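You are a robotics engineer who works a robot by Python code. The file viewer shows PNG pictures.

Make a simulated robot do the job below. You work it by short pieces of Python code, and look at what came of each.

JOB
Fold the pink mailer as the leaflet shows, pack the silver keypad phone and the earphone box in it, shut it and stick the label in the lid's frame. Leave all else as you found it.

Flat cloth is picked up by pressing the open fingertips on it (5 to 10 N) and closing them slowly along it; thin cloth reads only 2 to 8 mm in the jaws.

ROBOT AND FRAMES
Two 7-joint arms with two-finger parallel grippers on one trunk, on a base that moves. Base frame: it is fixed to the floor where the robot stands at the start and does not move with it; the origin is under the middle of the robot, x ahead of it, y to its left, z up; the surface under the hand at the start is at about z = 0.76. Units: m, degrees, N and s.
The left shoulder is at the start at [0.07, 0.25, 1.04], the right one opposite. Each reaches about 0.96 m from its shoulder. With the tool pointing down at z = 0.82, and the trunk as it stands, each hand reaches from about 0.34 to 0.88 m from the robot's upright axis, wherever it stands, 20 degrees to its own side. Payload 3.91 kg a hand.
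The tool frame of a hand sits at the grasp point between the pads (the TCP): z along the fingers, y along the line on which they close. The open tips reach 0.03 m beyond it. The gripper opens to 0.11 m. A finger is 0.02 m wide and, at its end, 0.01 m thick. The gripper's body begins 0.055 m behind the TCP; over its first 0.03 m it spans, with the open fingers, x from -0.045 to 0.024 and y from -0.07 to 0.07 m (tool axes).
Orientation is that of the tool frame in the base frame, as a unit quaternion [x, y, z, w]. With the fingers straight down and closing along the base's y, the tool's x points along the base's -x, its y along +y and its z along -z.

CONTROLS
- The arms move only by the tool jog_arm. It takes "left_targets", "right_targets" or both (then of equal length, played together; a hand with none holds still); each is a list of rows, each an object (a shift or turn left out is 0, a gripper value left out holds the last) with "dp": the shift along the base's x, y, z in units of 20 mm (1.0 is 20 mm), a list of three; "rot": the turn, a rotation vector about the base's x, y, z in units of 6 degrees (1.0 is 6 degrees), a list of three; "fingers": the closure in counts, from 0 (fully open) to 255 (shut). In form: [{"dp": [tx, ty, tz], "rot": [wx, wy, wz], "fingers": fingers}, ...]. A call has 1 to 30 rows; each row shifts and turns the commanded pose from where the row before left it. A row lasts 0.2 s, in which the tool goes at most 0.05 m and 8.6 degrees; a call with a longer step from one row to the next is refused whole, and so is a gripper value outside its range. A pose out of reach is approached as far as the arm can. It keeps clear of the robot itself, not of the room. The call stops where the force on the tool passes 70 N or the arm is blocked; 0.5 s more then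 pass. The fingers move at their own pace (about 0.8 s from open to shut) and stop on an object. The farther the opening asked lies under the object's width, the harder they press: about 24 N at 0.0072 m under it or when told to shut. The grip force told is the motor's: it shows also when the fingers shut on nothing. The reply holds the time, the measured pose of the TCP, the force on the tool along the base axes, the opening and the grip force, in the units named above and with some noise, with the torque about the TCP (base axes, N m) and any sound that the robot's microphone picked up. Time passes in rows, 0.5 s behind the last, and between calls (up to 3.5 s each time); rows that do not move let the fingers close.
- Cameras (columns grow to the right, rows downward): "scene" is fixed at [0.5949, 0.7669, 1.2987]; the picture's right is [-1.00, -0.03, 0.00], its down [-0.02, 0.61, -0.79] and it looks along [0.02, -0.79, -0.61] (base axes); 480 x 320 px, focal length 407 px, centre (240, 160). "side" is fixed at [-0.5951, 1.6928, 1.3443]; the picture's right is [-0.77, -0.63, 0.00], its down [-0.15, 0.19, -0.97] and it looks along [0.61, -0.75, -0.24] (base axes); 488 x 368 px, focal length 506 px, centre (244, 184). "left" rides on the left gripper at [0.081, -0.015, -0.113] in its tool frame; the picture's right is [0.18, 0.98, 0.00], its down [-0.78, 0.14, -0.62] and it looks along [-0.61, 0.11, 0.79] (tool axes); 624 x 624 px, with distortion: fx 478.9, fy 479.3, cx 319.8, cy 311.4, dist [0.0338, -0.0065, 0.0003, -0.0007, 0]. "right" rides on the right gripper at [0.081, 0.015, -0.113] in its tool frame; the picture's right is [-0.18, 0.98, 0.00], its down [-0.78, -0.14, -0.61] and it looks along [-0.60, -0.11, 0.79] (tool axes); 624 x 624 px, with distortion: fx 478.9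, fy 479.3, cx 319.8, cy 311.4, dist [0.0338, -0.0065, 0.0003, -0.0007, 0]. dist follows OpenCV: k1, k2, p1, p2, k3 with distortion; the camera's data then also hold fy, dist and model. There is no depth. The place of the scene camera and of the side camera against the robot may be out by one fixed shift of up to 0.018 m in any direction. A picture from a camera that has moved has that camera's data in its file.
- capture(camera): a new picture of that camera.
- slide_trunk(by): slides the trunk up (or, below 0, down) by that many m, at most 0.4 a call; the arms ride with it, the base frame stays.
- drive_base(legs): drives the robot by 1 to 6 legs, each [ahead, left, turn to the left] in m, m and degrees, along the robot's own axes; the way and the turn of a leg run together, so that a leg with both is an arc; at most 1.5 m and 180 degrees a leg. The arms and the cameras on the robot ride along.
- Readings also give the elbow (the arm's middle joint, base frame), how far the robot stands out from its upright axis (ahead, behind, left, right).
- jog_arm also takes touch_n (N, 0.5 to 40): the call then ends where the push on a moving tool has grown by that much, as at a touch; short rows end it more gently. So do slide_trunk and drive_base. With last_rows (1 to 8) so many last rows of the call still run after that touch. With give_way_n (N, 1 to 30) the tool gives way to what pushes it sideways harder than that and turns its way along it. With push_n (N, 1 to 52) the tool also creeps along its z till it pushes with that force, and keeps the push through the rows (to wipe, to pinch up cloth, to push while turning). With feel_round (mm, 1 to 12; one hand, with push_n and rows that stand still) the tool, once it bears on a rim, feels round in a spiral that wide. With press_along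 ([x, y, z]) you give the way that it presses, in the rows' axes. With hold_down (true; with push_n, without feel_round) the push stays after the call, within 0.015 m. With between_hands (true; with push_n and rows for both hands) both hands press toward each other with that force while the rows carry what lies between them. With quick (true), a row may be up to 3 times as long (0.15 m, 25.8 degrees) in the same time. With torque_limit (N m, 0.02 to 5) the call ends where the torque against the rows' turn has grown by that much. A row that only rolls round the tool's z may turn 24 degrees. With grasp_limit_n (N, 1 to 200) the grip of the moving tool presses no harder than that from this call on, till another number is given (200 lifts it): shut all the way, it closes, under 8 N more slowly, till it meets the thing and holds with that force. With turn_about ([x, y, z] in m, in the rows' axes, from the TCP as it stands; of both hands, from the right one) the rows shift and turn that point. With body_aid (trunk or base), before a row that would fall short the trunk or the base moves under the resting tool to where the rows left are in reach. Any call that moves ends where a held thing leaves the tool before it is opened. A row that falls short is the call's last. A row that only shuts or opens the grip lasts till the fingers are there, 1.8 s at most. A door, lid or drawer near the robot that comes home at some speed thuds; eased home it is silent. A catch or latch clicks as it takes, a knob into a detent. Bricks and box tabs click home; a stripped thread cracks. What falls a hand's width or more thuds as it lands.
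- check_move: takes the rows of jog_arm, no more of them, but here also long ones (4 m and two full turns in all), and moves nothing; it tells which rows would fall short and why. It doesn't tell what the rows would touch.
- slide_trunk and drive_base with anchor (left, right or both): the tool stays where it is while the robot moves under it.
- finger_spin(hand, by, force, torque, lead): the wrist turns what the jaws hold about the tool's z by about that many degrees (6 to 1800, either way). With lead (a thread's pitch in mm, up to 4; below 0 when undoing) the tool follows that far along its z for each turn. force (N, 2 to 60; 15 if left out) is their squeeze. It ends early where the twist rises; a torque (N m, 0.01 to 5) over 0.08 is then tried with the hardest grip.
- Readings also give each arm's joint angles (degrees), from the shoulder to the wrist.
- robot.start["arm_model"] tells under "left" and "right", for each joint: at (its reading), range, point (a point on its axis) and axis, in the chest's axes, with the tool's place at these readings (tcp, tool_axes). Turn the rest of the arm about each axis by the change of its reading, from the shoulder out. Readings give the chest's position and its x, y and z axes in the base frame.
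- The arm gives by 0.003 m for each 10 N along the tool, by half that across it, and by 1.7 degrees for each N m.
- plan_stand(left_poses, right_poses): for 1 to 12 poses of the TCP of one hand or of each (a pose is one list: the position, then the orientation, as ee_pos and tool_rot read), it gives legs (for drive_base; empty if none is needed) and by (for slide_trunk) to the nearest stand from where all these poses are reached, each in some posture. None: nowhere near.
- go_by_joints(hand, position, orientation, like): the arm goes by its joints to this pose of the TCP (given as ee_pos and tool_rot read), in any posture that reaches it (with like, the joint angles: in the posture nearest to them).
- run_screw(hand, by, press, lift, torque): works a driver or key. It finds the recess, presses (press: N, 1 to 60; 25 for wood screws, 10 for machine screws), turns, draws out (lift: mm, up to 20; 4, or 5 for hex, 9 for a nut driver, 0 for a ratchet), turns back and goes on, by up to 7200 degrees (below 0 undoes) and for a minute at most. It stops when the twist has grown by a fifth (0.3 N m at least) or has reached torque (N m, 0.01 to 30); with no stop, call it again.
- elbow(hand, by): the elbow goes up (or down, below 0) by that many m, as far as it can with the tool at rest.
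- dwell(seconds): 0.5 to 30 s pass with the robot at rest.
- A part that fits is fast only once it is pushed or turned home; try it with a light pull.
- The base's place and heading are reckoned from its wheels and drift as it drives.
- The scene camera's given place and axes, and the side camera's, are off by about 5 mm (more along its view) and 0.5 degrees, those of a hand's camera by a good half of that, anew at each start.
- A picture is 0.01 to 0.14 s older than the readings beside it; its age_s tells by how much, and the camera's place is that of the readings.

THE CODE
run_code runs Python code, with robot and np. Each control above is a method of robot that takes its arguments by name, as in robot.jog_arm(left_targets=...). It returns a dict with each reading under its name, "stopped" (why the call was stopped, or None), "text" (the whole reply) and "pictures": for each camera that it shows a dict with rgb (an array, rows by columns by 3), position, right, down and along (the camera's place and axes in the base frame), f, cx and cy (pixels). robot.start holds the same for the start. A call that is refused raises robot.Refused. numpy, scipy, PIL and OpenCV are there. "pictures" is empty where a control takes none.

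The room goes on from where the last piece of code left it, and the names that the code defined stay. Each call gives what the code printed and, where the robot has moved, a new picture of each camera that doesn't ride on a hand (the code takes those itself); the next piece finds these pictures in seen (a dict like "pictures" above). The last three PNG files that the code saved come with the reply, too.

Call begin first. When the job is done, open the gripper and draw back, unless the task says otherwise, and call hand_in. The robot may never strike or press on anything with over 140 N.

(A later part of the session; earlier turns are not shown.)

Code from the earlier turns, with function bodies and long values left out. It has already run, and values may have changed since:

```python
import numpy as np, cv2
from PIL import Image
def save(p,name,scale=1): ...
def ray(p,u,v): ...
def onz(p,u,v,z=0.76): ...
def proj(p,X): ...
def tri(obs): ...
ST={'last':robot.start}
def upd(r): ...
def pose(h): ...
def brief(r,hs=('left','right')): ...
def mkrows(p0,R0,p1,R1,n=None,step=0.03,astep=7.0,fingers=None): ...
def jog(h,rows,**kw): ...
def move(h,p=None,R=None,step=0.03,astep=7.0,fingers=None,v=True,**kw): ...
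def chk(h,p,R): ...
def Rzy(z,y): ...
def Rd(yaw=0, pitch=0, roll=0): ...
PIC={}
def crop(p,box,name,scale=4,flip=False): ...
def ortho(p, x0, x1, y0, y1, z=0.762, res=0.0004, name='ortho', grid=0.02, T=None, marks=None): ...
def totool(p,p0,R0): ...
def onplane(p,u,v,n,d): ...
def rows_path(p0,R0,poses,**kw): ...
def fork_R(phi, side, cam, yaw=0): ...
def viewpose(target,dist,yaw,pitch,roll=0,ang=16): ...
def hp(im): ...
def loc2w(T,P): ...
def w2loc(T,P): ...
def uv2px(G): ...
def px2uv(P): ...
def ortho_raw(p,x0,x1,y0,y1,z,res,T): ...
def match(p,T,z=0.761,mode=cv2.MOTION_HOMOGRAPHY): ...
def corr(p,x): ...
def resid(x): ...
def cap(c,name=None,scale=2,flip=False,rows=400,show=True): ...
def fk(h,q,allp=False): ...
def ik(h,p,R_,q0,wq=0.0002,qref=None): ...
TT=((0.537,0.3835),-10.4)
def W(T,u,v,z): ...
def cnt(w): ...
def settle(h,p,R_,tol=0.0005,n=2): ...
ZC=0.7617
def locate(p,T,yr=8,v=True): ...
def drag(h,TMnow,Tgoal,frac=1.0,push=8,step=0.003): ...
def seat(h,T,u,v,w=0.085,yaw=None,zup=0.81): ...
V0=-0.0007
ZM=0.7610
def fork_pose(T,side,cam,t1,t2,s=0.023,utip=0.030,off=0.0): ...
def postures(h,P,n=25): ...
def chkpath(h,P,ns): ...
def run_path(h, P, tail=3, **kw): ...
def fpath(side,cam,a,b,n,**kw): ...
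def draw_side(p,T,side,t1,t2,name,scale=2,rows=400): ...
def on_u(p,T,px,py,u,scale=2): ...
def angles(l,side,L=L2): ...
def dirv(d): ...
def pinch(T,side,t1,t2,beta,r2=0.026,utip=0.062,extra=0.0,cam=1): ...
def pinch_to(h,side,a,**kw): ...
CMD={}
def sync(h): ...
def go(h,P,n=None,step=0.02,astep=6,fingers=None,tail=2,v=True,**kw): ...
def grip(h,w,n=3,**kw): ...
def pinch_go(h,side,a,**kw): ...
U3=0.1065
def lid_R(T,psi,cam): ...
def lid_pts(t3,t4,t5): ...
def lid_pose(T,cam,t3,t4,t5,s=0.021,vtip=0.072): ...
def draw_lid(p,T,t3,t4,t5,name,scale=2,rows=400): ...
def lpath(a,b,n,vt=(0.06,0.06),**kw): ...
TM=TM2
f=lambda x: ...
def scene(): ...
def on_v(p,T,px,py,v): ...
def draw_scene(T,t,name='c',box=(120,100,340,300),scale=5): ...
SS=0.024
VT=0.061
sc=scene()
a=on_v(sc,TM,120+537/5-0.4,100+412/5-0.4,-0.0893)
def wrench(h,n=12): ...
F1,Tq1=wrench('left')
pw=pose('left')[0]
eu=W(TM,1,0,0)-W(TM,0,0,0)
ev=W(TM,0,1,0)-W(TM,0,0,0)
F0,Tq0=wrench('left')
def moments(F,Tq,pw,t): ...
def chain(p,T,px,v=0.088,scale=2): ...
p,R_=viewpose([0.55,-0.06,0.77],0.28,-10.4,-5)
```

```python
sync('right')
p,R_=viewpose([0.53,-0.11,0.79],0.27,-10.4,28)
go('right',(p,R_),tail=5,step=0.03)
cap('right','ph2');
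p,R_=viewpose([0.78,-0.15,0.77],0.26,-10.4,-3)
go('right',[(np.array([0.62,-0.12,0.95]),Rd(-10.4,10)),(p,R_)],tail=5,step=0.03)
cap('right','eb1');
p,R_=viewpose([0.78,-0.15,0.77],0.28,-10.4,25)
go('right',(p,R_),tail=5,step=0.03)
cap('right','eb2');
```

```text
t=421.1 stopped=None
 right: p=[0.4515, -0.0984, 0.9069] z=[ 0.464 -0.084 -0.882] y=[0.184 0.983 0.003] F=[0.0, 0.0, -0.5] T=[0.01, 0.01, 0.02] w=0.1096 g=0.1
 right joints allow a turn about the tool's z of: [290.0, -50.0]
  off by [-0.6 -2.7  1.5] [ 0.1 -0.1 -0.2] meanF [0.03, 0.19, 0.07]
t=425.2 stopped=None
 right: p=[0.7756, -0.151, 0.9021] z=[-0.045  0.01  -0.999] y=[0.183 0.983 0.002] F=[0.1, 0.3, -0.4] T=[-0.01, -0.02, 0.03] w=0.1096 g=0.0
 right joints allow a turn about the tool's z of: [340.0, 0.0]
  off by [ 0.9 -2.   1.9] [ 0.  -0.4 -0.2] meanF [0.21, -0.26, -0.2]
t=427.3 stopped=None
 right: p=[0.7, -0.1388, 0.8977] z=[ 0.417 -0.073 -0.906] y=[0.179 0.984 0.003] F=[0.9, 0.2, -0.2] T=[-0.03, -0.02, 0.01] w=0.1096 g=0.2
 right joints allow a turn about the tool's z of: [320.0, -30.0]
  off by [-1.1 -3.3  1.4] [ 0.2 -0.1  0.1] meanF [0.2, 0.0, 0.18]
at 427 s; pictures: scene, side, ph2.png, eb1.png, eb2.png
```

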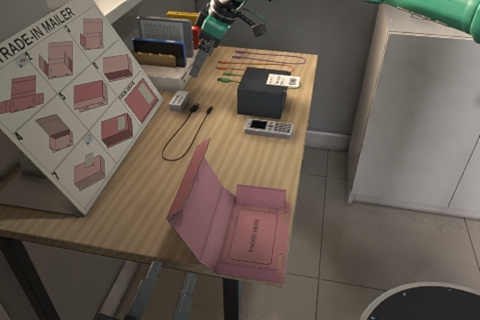

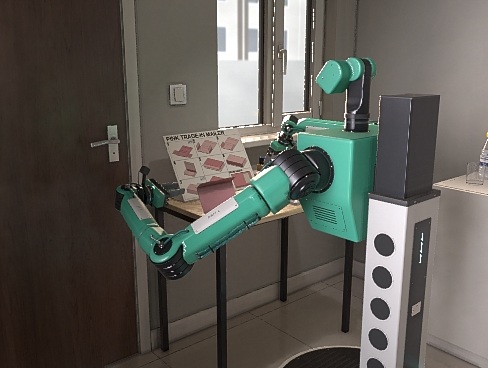

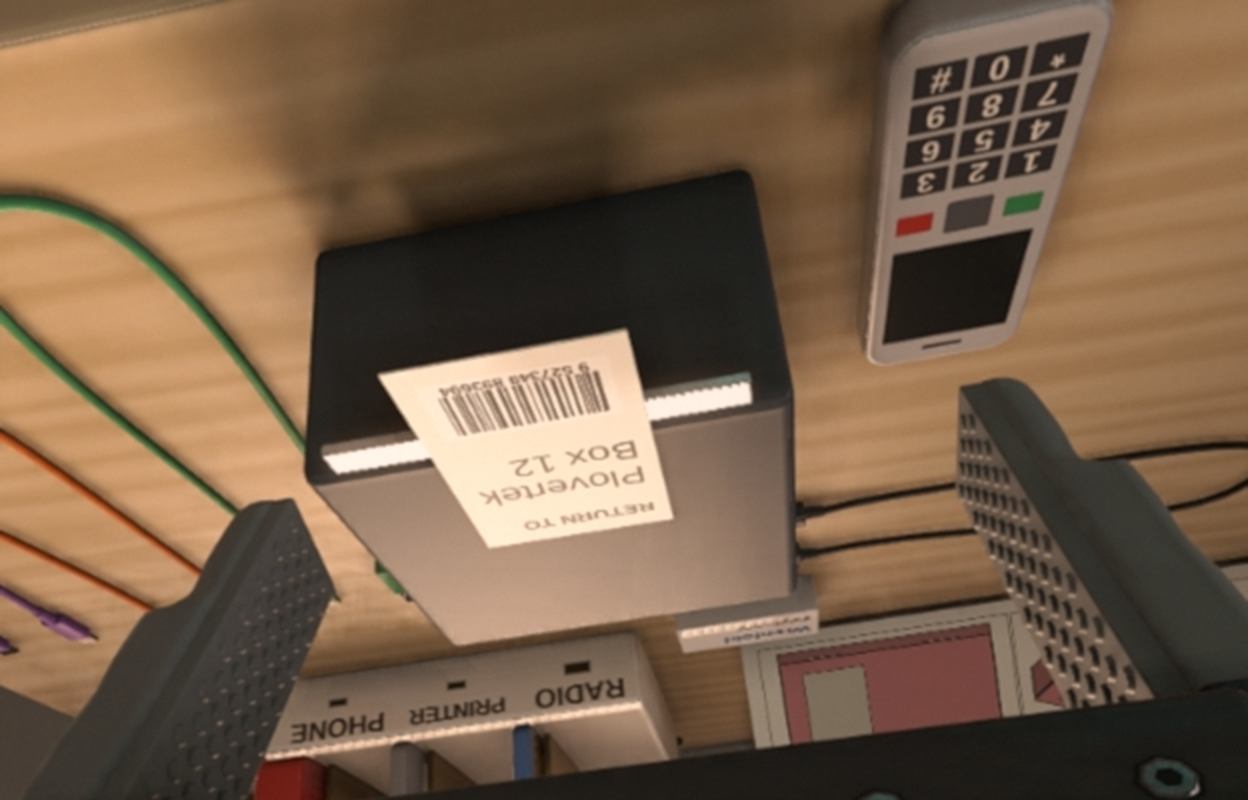

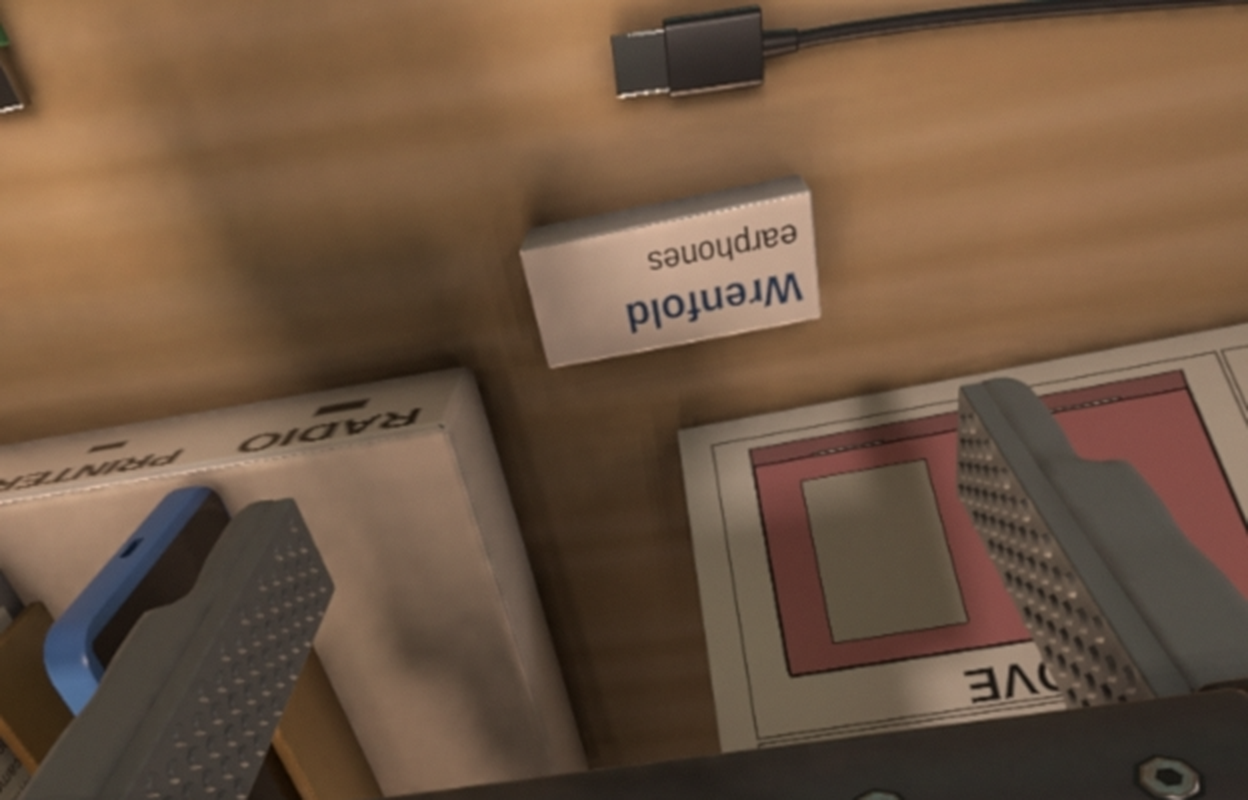

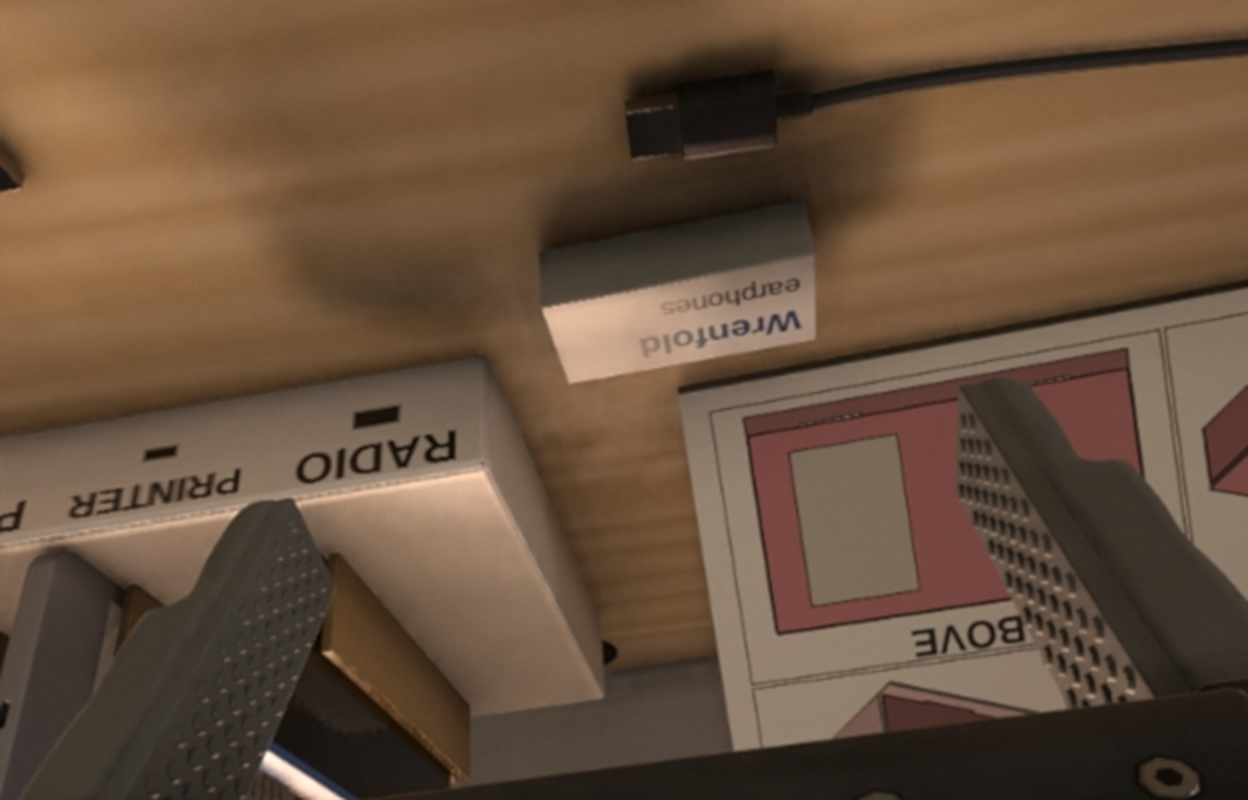

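```python
def t2(a,pa,b,pb,name=''):
    X,e=tri([(PIC[a],pa[0]/2-0.25,pa[1]/2-0.25),(PIC[b],pb[0]/2-0.25,pb[1]/2-0.25)]);print(name,X,'TT',w2loc(TT,X)[0],e);return X
PH=[t2('ph1',a,'ph2',b,'phone') for a,b in(((699,322),(894,254)),((839,300),(1031,229)),((845,435),(1006,322)),((716,453),(883,343)),((668,89),(915,70)),((825,58),(1089,32)))]
LB=[t2('ph1',a,'ph2',b,'label') for a,b in(((37,211),(378,374)),((297,163),(626,328)),((418,524),(673,519)))]
t2('ph1',(460,272),'ph2',(750,373),'bar');t2('ph1',(612,713),'ph2',(795,595),'printer rear');t2('ph1',(545,238),'ph2',(748,171),'printer foot')
EB=[t2('eb1',a,'eb2',b,'ear') for a,b in(((521,251),(544,308)),((809,190),(813,253)),((820,316),(815,340)),((551,368),(569,383)))]
zp=np.mean([x[2] for x in PH]);print(zp)
ortho(PIC['ph1'],0.0,0.2,-0.52,-0.36,z=zp,res=0.0002,T=TT,grid=0.01);
```

```text
phone [ 0.5484 -0.043   0.7765] TT [ 0.0882 -0.4174  0.7765] [array([ 1.5, -0.9]), array([-1.6,  0.8])]
phone [ 0.5559 -0.0072  0.776 ] TT [ 0.0892 -0.3809  0.776 ] [array([ 1.2, -0.7]), array([-1.3,  0.6])]
phone [ 0.5928 -0.0141  0.7756] TT [ 0.1266 -0.381   0.7756] [array([ 2. , -1.1]), array([-2. ,  0.9])]
phone [ 0.5854 -0.0501  0.7757] TT [ 0.1259 -0.4178  0.7757] [array([ 1.6, -0.9]), array([-1.6,  0.8])]
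phone [ 0.4954 -0.0328  0.7763] TT [ 0.0342 -0.417   0.7763] [array([ 1.4, -1. ]), array([-1.7,  1. ])]
phone [0.5022 0.0031 0.7761] TT [ 0.0345 -0.3804  0.7761] [array([ 1.9, -1.4]), array([-2.5,  1.3])]
label [ 0.4693 -0.1518  0.8365] TT [ 0.03   -0.5387  0.8365] [array([ 2.1, -0.7]), array([-1.5,  1.2])]
label [ 0.4788 -0.1005  0.8362] TT [ 0.0302 -0.4865  0.8362] [array([ 2.3, -1.1]), array([-1.9,  1.4])]
label [ 0.553  -0.1145  0.8374] TT [ 0.1057 -0.4869  0.8374] [array([ 1.4, -0.8]), array([-1.1,  0.8])]
bar [ 0.5071 -0.0813  0.8336] TT [ 0.0544 -0.4626  0.8336] [array([ 2.1, -1.2]), array([-1.9,  1.2])]
printer rear [ 0.6197 -0.0934  0.8366] TT [ 0.1675 -0.4541  0.8366] [array([ 0.5, -0.3]), array([-0.4,  0.2])]
printer foot [ 0.517  -0.0748  0.7638] TT [ 0.063  -0.4544  0.7638] [array([ 1.9, -1.1]), array([-2. ,  1.3])]
ear [ 0.7513 -0.1704  0.7785] TT [ 0.3108 -0.5061  0.7785] [array([ 0.4, -0.1]), array([-0.4,  0.1])]
ear [ 0.763  -0.102   0.7776] TT [ 0.31   -0.4368  0.7776] [array([-0.,  0.]), array([ 0., -0.])]
ear [ 0.7919 -0.107   0.7788] TT [ 0.3392 -0.4365  0.7788] [array([ 0.1, -0. ]), array([-0.1,  0. ])]
ear [ 0.7806 -0.1759  0.7776] TT [ 0.3406 -0.5062  0.7776] [array([-0.,  0.]), array([ 0., -0.])]
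0.7760310394156811
at 427 s; pictures: ortho.png
```

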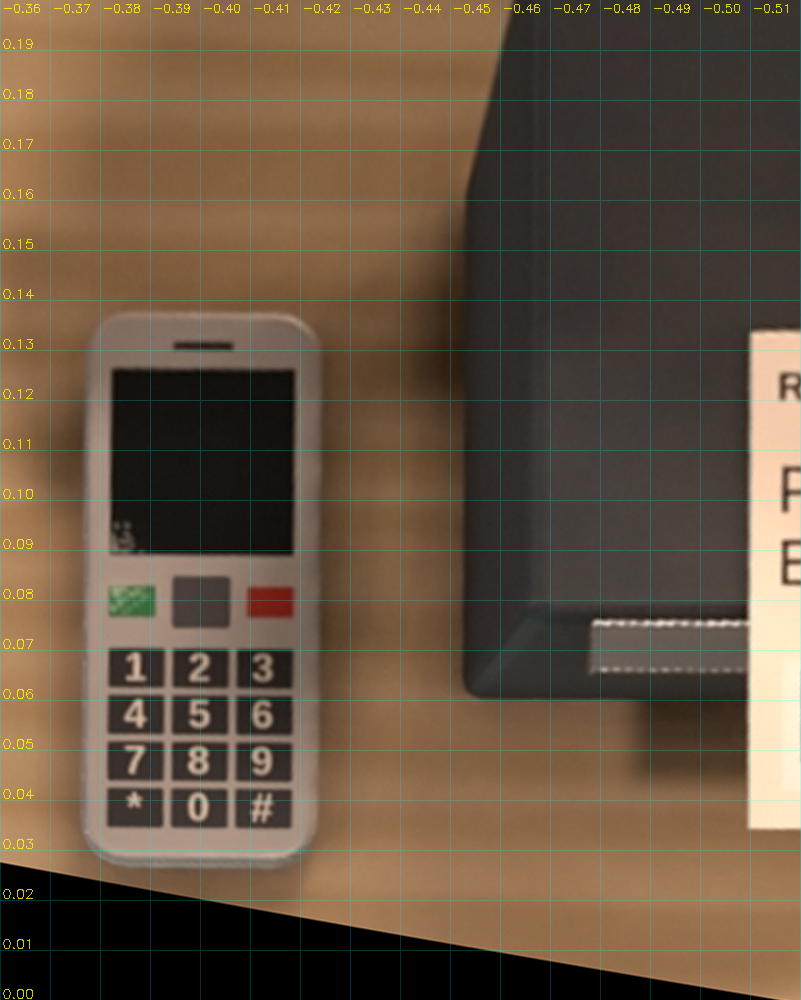

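```python
PP=W(TT,0.0825,-0.3995,0.7945);RP=Rd(-10.7)
go('right',[(np.array([0.62,-0.08,0.93]),Rd(-10.4,8)),(PP+[0,0,0.10],RP)],fingers=cnt(0.060),v=False)
sync('right')
go('right',(PP+[0,0,0.03],RP),step=0.012,tail=4)
q=cap('right')
def mark(p,X,name,scale=2,rows=400,closed=True):
    im=cv2.resize(np.ascontiguousarray(p['rgb'][:rows]),None,fx=scale,fy=scale,interpolation=cv2.INTER_CUBIC)
    for poly in X: cv2.polylines(im,[((proj(p,np.array(poly))+0.5)*scale).astype(np.int32)],closed,(0,255,0),1,cv2.LINE_AA)
    Image.fromarray(im).save(name+'.png')
def rect(T,u,v,a,b,z): return [W(T,u+i*a/2,v+j*b/2,z) for i,j in((1,1),(1,-1),(-1,-1),(-1,1))]
p,R_=pose('right')
foot=[[p+R_.apply([x,sy*y,0.03])*[1,1,0]+[0,0,0.776-p[2]] for x,y in((0.01,0.03),(0.01,0.039),(-0.01,0.039),(-0.01,0.03))] for sy in(1,-1)]
mark(q,[rect(TT,0.0825,-0.3995,0.11,0.047,0.776)]+foot,'right')
```

```text
t=432.6 stopped=None
 right: p=[0.5468, -0.0257, 0.8239] z=[-0.006  0.003 -1.   ] y=[0.185 0.983 0.001] F=[-0.3, -0.9, -0.2] T=[0.0, 0.01, 0.03] w=0.0605 g=0.0
 right joints allow a turn about the tool's z of: [290.0, -50.0]
  off by [ 0.8 -1.4 -0.6] [0.1 0.3 0. ] meanF [0.25, 0.03, -0.3]
at 433 s; pictures: scene, side, right.png
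```

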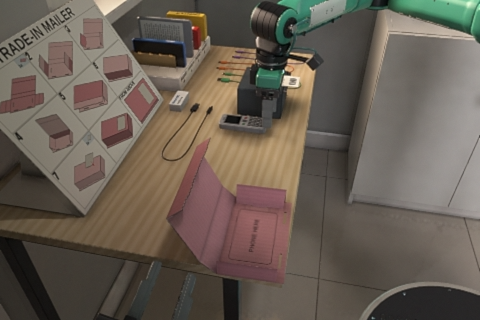

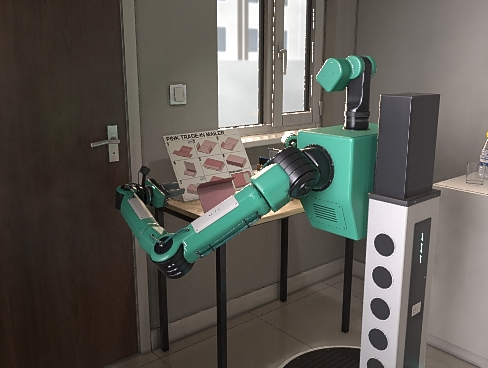

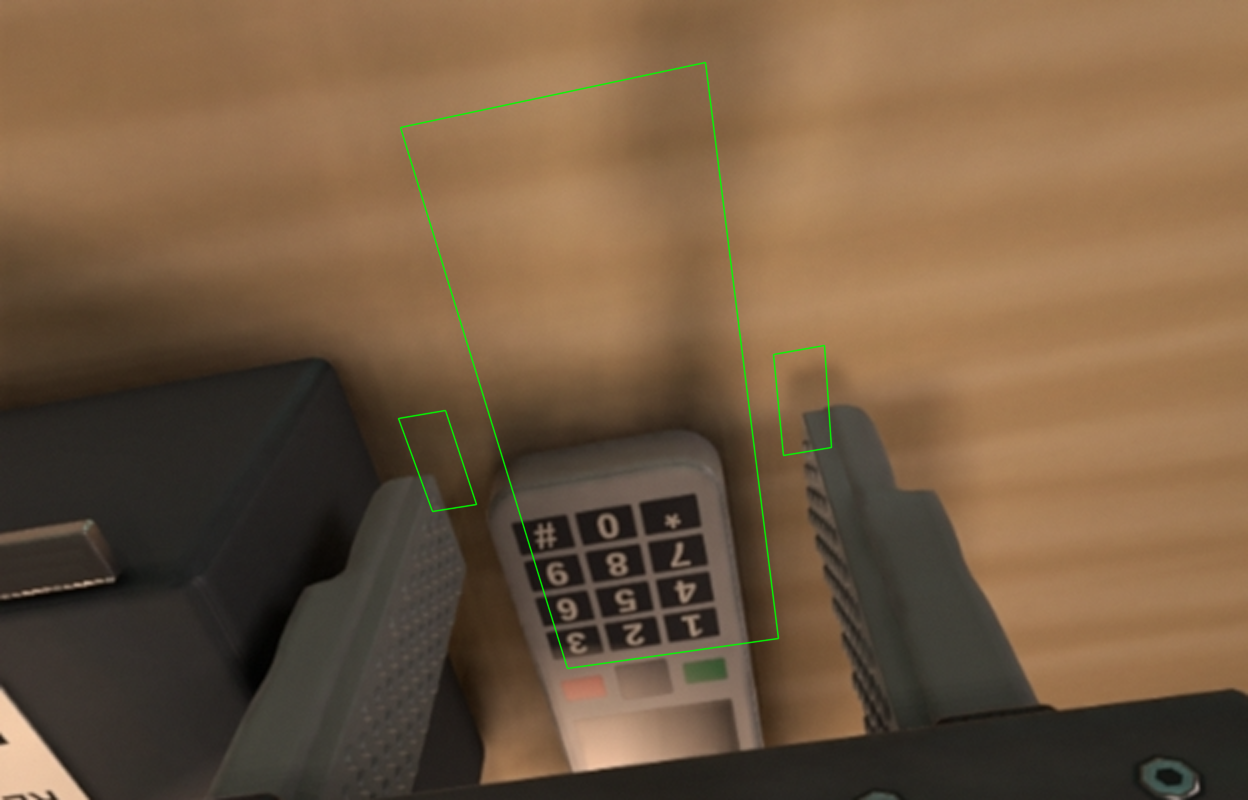

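```python
p,R_=viewpose(W(TT,0.14,-0.40,0.776),0.26,-10.4,-3)
go('right',[(CMD['right'][0]+[0,0,0.06],None),(p,R_)],tail=5)
q=cap('right','ph3');ortho(q,0.04,0.26,-0.50,-0.32,z=0.776,res=0.0002,T=TT,grid=0.01,name='o1')
r=upd(robot.dwell(seconds=3));brief(r,['right'])
q2=cap('right','ph4',show=False);print(np.abs(cv2.GaussianBlur(q['rgb'].astype(float),(0,0),2)-cv2.GaussianBlur(q2['rgb'].astype(float),(0,0),2)).max())
```

```text
t=435.1 stopped=None
 right: p=[0.5961, -0.0343, 0.9075] z=[-0.055  0.013 -0.998] y=[0.175 0.984 0.003] F=[0.8, 0.7, -0.3] T=[-0.02, 0.02, 0.0] w=0.0605 g=0.1
 right joints allow a turn about the tool's z of: [300.0, -40.0]
  off by [-1.1 -0.1  1.3] [0.2 0.2 0.3] meanF [0.27, -0.14, -0.14]
t=438.1 stopped=None
 right: p=[0.5961, -0.0343, 0.9075] z=[-0.055  0.013 -0.998] y=[0.175 0.984 0.003] F=[-0.9, -0.1, 0.5] T=[-0.04, 0.02, -0.02] w=0.0605 g=0.1
17.714850135464985
at 438 s; pictures: scene, side, ph3.png, o1.png
```

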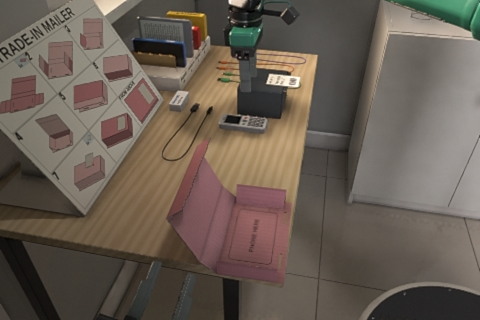

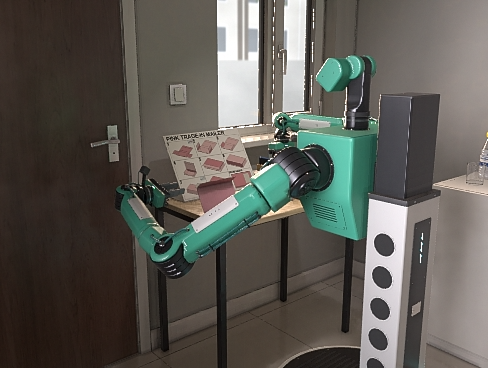

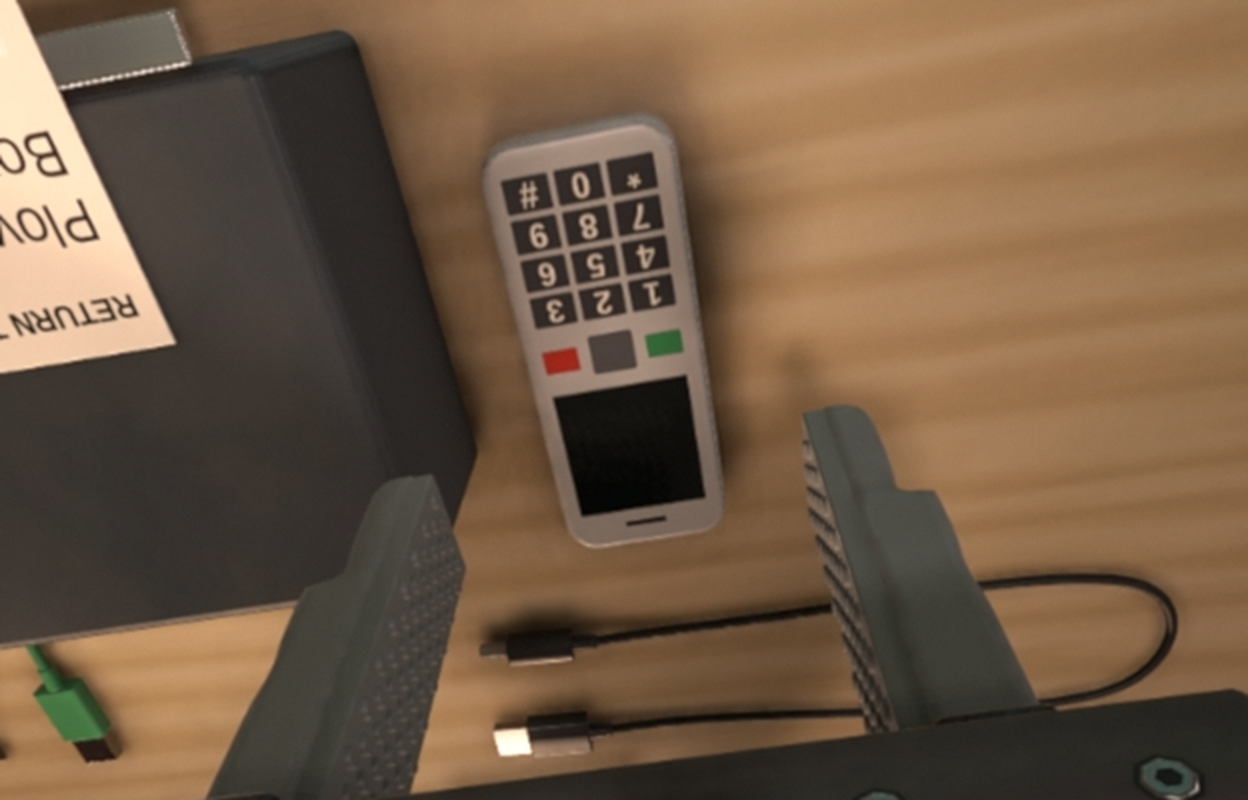

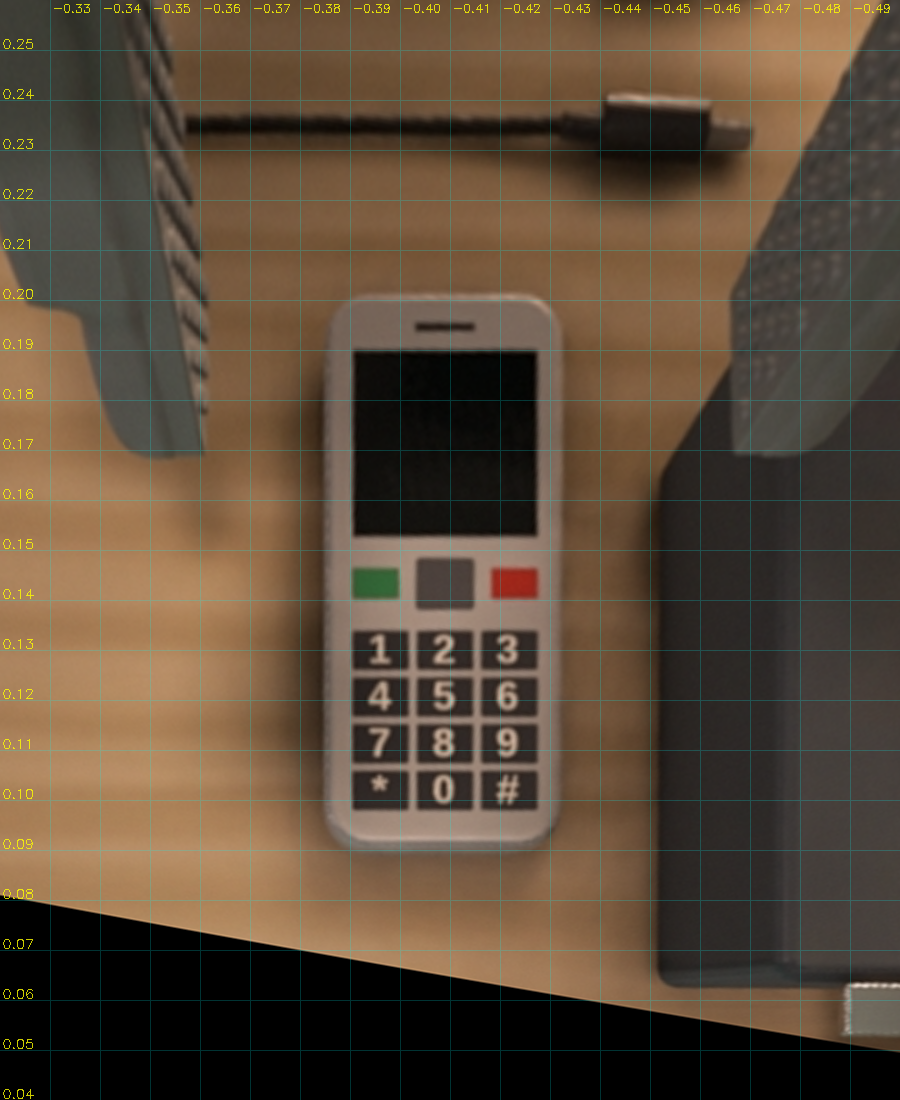

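```python
PC=(0.146,-0.4088)
PP=W(TT,PC[0],PC[1]+0.002,0.7945);RP=Rd(-10.6)
go('right',(PP+[0,0,0.09],RP),fingers=cnt(0.057),v=False)
go('right',(PP+[0,0,0.025],RP),step=0.008,tail=4,touch_n=4)
def footp(h,z):
    p,R_=pose(h);w=ST['last'][h+'_width']/2
    return [[p+R_.apply([x,sy*y,0.03])*[1,1,0]+[0,0,z-p[2]] for x,y in((0.01,w),(0.01,w+0.009),(-0.01,w+0.009),(-0.01,w))] for sy in(1,-1)]
mark(cap('right'),[rect(TT,*PC,0.11,0.047,0.776)]+footp('right',0.776),'right')
```

```text
t=441.9 stopped=stopped in row 8 (right hand): the force on the tool changed by as much as was asked; the commanded pose now lies on the row's line, as far along as the tool got
 right: p=[0.6089, -0.0463, 0.8346] z=[-0.008  0.005 -1.   ] y=[0.179 0.984 0.003] F=[0.5, 0.2, -0.1] T=[-0.02, 0.03, -0.01] w=0.0574 g=0.0
 right joints allow a turn about the tool's z of: [300.0, -40.0] | stopped in row 8 (right hand): the force on the tool changed by as much as was asked; the commanded pose now lies on the row's line, as far along as the tool got
  off by [ 1.7 -3.3 15.1] [0.3 0.4 0.3] meanF None
at 442 s; pictures: scene, side, right.png
```

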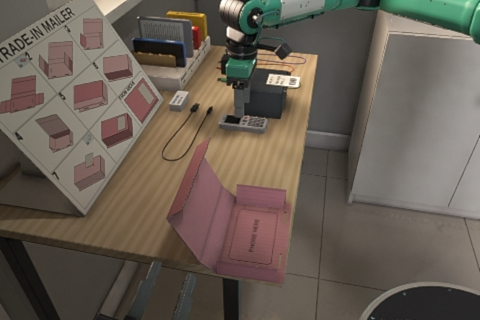

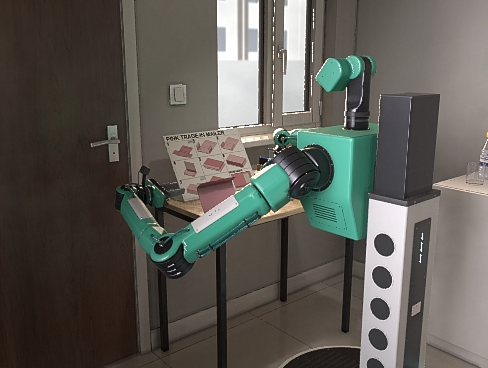

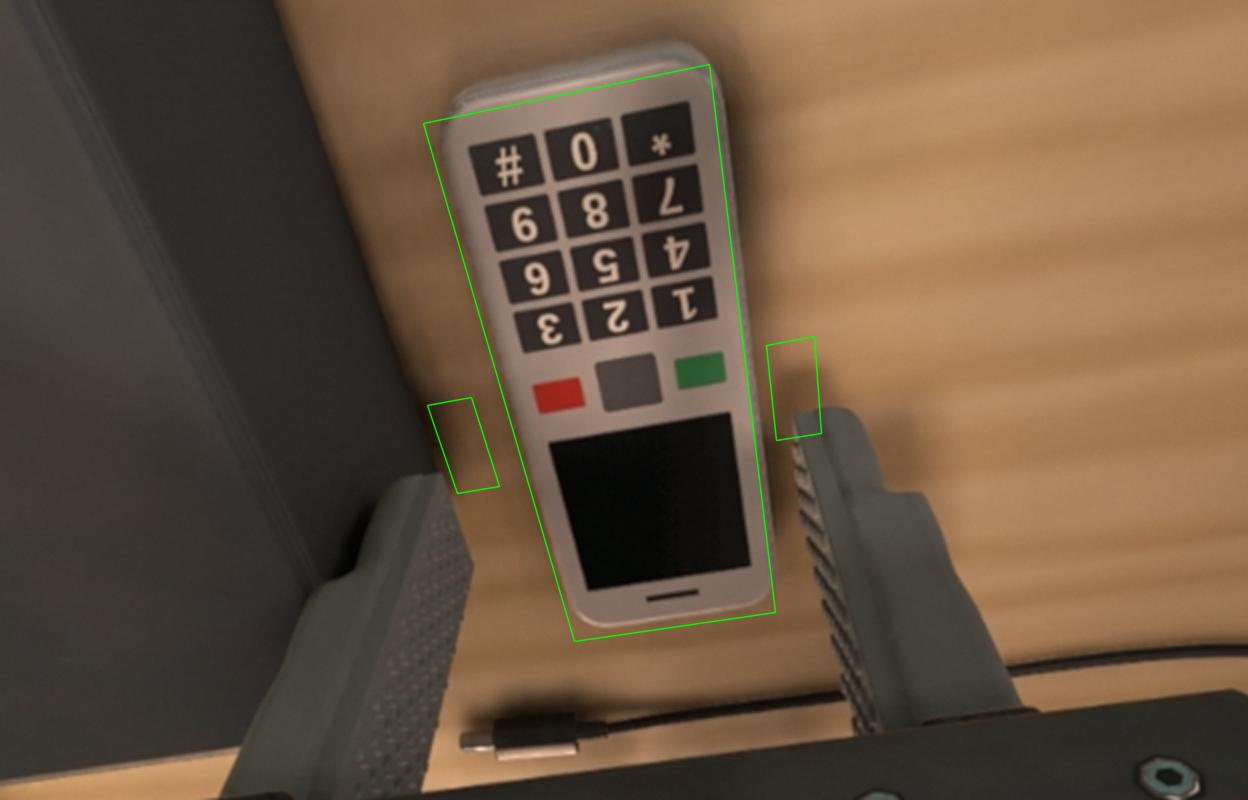

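```python
go('right',(CMD['right'][0]+[0,0,0.005],None),n=2,v=False);sync('right')
PP=W(TT,0.144,-0.4045,0.7945)
go('right',(PP+[0,0,0.043],RP),n=3,tail=4)
e=PP+[0,0,0.043]-pose('right')[0]
if np.linalg.norm(e[:2])>0.0008: CMD['right']=(CMD['right'][0]-e*[1,1,0],CMD['right'][1])
go('right',(PP+[0,0,0.018],RP),step=0.003,tail=3,touch_n=4)
mark(cap('right'),footp('right',0.776),'right')
```

```text
t=444.7 stopped=None
 right: p=[0.6068, -0.0414, 0.8377] z=[ 0.004 -0.004 -1.   ] y=[ 0.181  0.983 -0.004] F=[-1.0, 0.7, -0.2] T=[0.01, -0.02, -0.01] w=0.0574 g=0.1
 right joints allow a turn about the tool's z of: [300.0, -40.0]
  off by [ 1.2 -1.1  0.2] [-0.2 -0.2  0.2] meanF [0.09, 0.23, -0.08]
t=447.3 stopped=None
 right: p=[0.6056, -0.0393, 0.8111] z=[ 0.004 -0.004 -1.   ] y=[ 0.181  0.983 -0.004] F=[-0.1, 0.1, 0.1] T=[-0.01, 0.0, 0.01] w=0.0574 g=0.1
 right joints allow a turn about the tool's z of: [300.0, -40.0]
  off by [-0.   1.  -1.4] [-0.2 -0.2  0.2] meanF [-0.04, -0.21, -0.47]
at 447 s; pictures: scene, side, right.png
```

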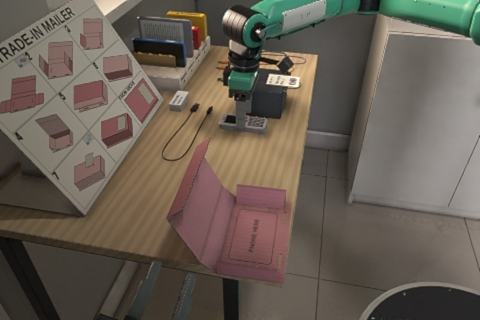

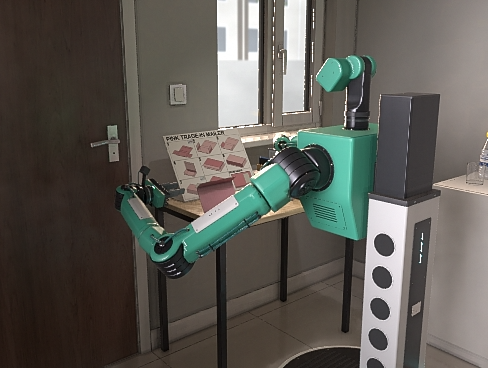

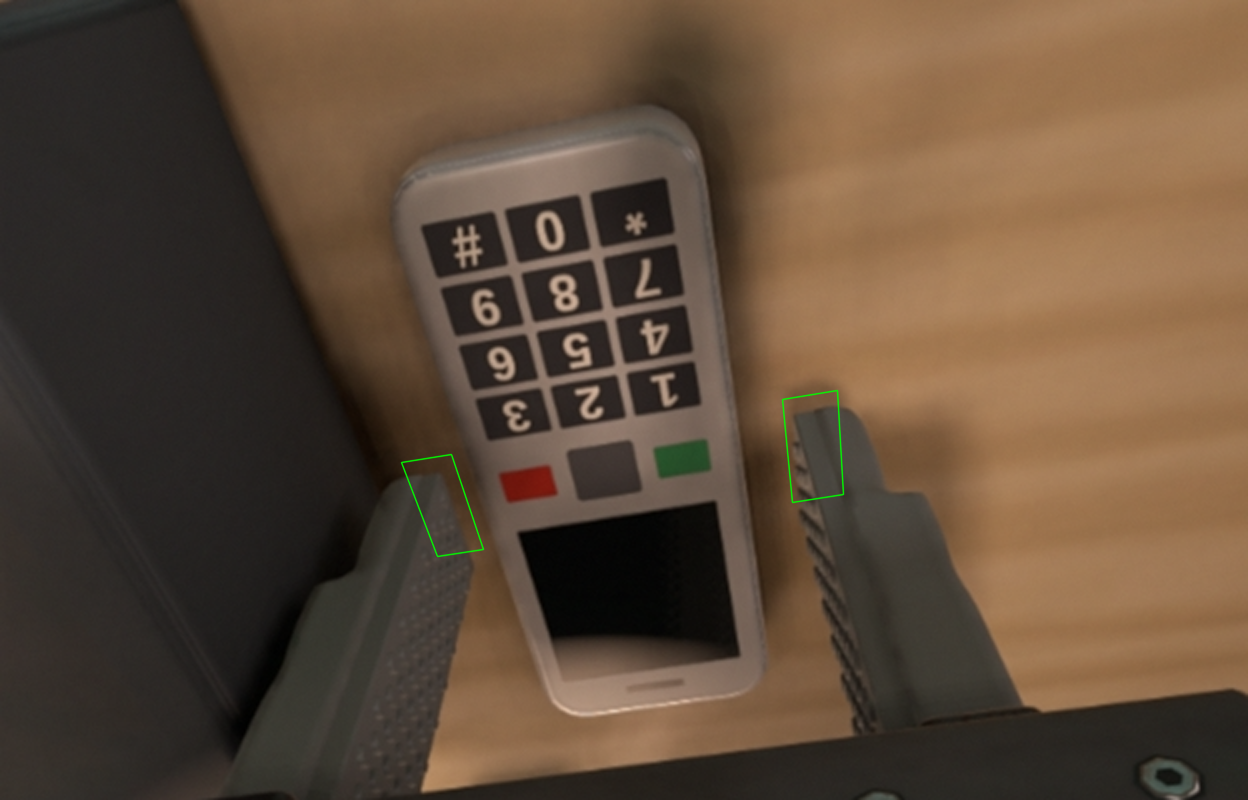

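```python
go('right',(PP+[0,-0.0005,0.001],RP),step=0.003,tail=3,touch_n=4)
r=jog('right',[{'fingers':255},{},{},{},{}],grasp_limit_n=12);brief(r,['right'])
ZG=pose('right')[0][2]
et=W(TT,0,1,0)-W(TT,0,0,0)
go('right',(CMD['right'][0]+[0,0,0.012]+et*0.003,None),step=0.003,tail=3)
go('right',(CMD['right'][0]+[0,0,0.05]+et*0.03,None),step=0.01,tail=4)
cap('right');
```

```text
t=449.3 stopped=None
 right: p=[0.6052, -0.0405, 0.7951] z=[ 0.004 -0.004 -1.   ] y=[ 0.181  0.983 -0.004] F=[-0.7, -0.7, -0.5] T=[-0.01, -0.03, 0.0] w=0.0574 g=0.0
 right joints allow a turn about the tool's z of: [300.0, -40.0]
  off by [-0.4  0.3 -0.4] [-0.2 -0.2  0.2] meanF [-0.12, 0.21, -0.02]
t=451.7 stopped=None
 right: p=[0.6053, -0.0403, 0.7954] z=[ 0.006 -0.005 -1.   ] y=[ 0.181  0.983 -0.003] F=[-0.6, -0.8, 0.9] T=[0.02, 0.19, 0.02] w=0.0476 g=11.2
 right joints allow a turn about the tool's z of: [300.0, -40.0]
t=453.3 stopped=None
 right: p=[0.6057, -0.0387, 0.8077] z=[ 0.008 -0.003 -1.   ] y=[ 0.181  0.983 -0.001] F=[-0.5, -0.2, -1.2] T=[0.01, 0.01, -0.02] w=0.0476 g=11.7
 right joints allow a turn about the tool's z of: [300.0, -40.0]
  off by [-0.5 -0.8  0.2] [-0.2 -0.4  0.2] meanF [-0.13, 0.7, -0.97]
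t=455.4 stopped=None
 right: p=[0.6118, -0.0095, 0.8582] z=[ 0.008 -0.003 -1.   ] y=[ 0.181  0.983 -0.001] F=[-0.5, -0.2, -0.3] T=[0.04, -0.02, 0.0] w=0.0476 g=11.1
 right joints allow a turn about the tool's z of: [290.0, -40.0]
  off by [ 0.2 -1.1  0.7] [-0.2 -0.4  0.2] meanF [-0.12, -0.26, -0.75]
at 455 s; pictures: scene, side, right.png
```

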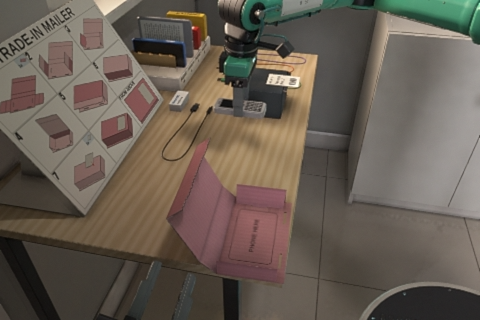

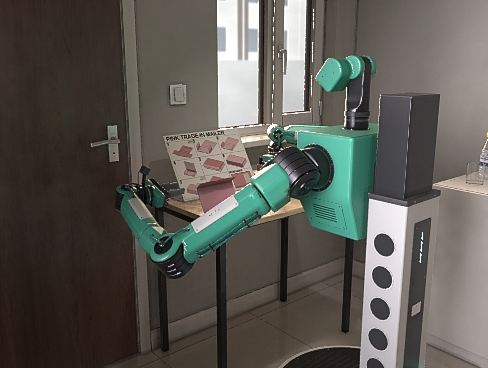

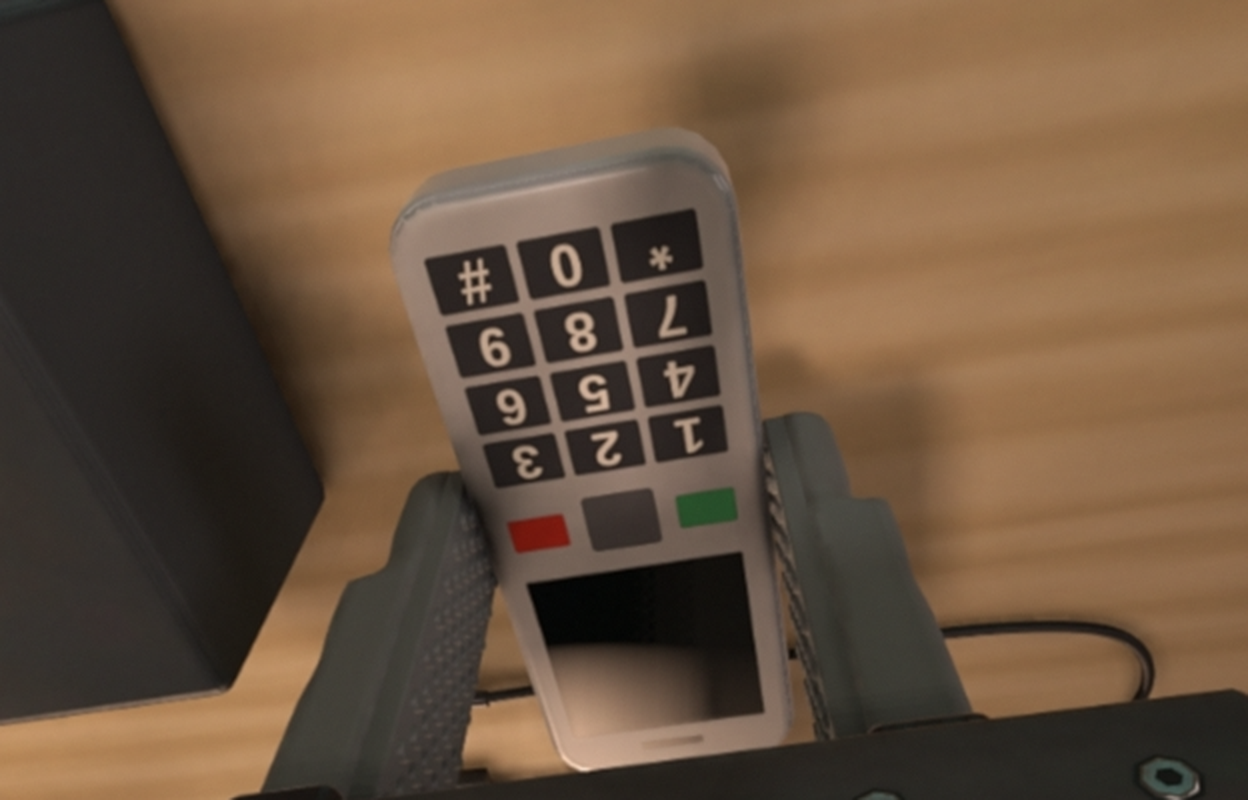

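```python
RQ=Rd(TM[1]-90)
go('right',[(W(TT,0.07,-0.30,0.87),Rd(-50)),(W(TM,0.045,-0.08,0.87),RQ),(W(TM,0.045,V0,0.86),RQ)],step=0.015,astep=5,tail=4)
q=cap('right')
mark(q,[rect(TM,0.058,0,0.070,0.116,ZC),rect(TM,0.009,0.048,0.004,0.03,ZC),rect(TM,0.009,-0.048,0.004,0.03,ZC),rect(TM,0.05325,V0,0.1065,0.177,ZC)],'right')
draw_lid(cap('left'),TM,45.5,18.5,75,'left')
```

```text
t=461.1 stopped=None
 right: p=[0.5691, 0.2966, 0.8581] z=[-0.003 -0.008 -1.   ] y=[ 0.991 -0.133 -0.002] F=[0.3, 0.6, -1.2] T=[-0.01, -0.02, -0.04] w=0.0476 g=11.0
 right joints allow a turn about the tool's z of: [180.0, -160.0]
  off by [-0.3  0.6 -1.9] [-0.5  0.2  0.3] meanF [-0.07, -0.26, -1.1]
at 461 s; pictures: scene, side, right.png, left.png
```

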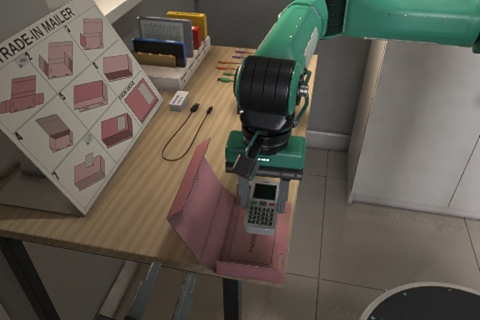

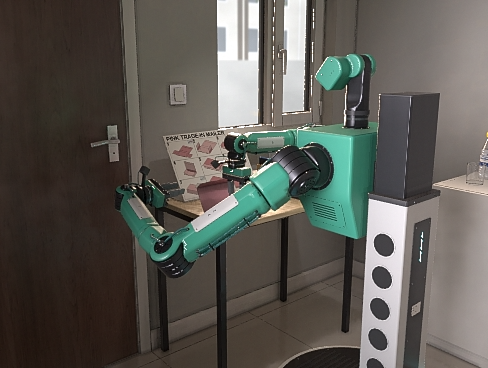

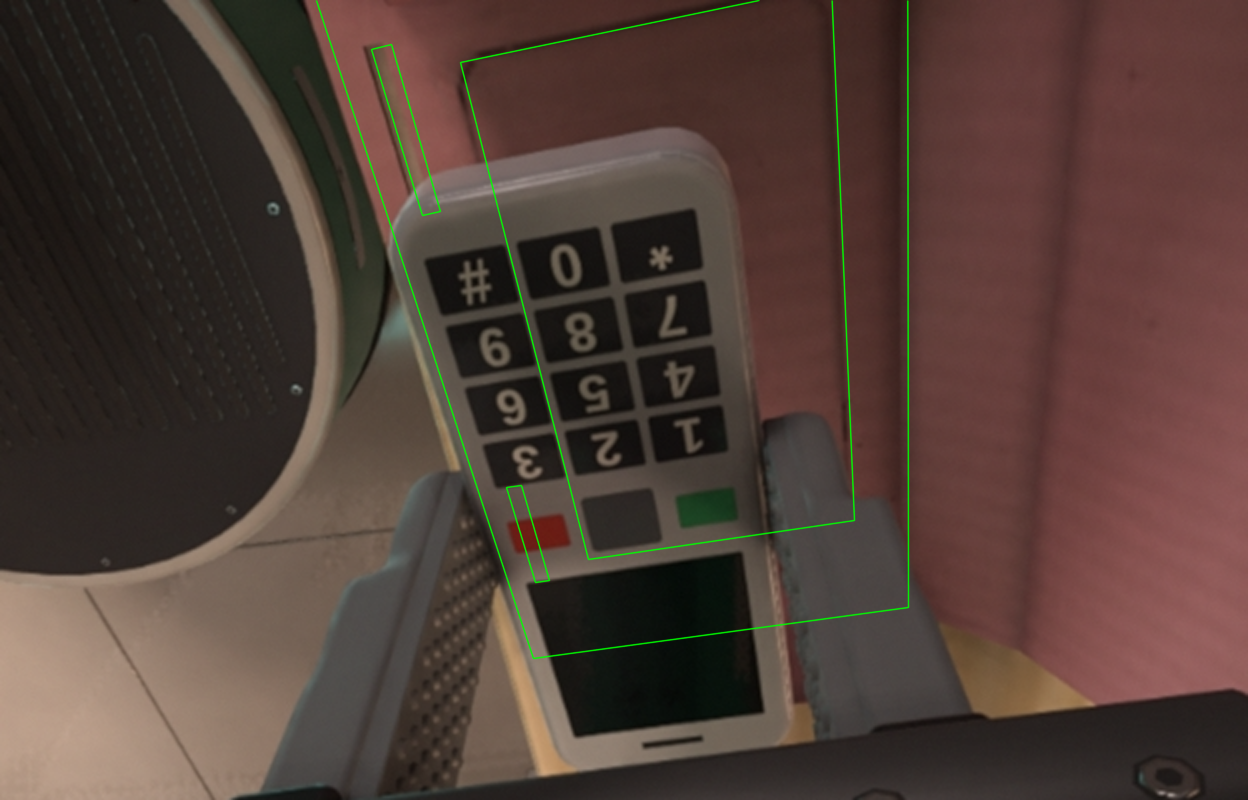

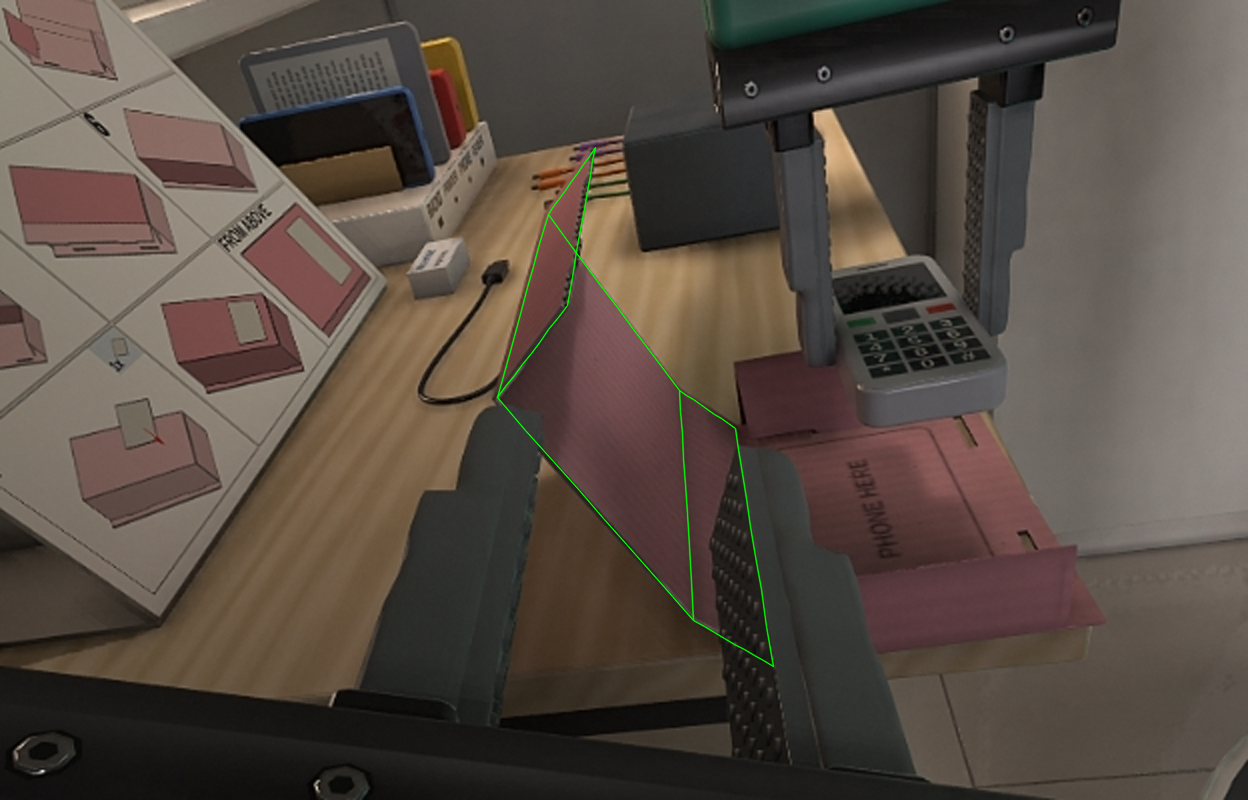

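```python
go('right',(W(TM,0.056,V0,0.805),RQ),step=0.006,touch_n=3,tail=3)
go('right',(W(TM,0.0715,V0,0.802),RQ),step=0.003,touch_n=3,tail=4)
draw_lid(cap('left'),TM,45.5,18.5,75,'left');cap('right');print(w2loc(TM,pose('right')[0]))
```

```text
t=464.1 stopped=None
 right: p=[0.5805, 0.2934, 0.8035] z=[-0.003 -0.008 -1.   ] y=[ 0.991 -0.133 -0.002] F=[-0.1, -0.4, -0.4] T=[0.02, 0.01, -0.01] w=0.0476 g=10.5
 right joints allow a turn about the tool's z of: [190.0, -160.0]
  off by [ 0.2 -1.1 -1.5] [-0.5  0.2  0.3] meanF [-0.19, -0.17, -0.9]
t=466.3 stopped=None
 right: p=[0.5957, 0.2917, 0.8015] z=[-0.003 -0.008 -1.   ] y=[ 0.991 -0.133 -0.002] F=[0.1, 0.5, -1.0] T=[0.01, -0.03, 0.02] w=0.0476 g=11.2
 right joints allow a turn about the tool's z of: [180.0, -160.0]
  off by [ 0.1 -0.6 -0.5] [-0.5  0.2  0.3] meanF [0.0, 0.29, -0.8]
[[ 0.0717 -0.0013  0.8015]]
at 466 s; pictures: scene, side, left.png, right.png
```

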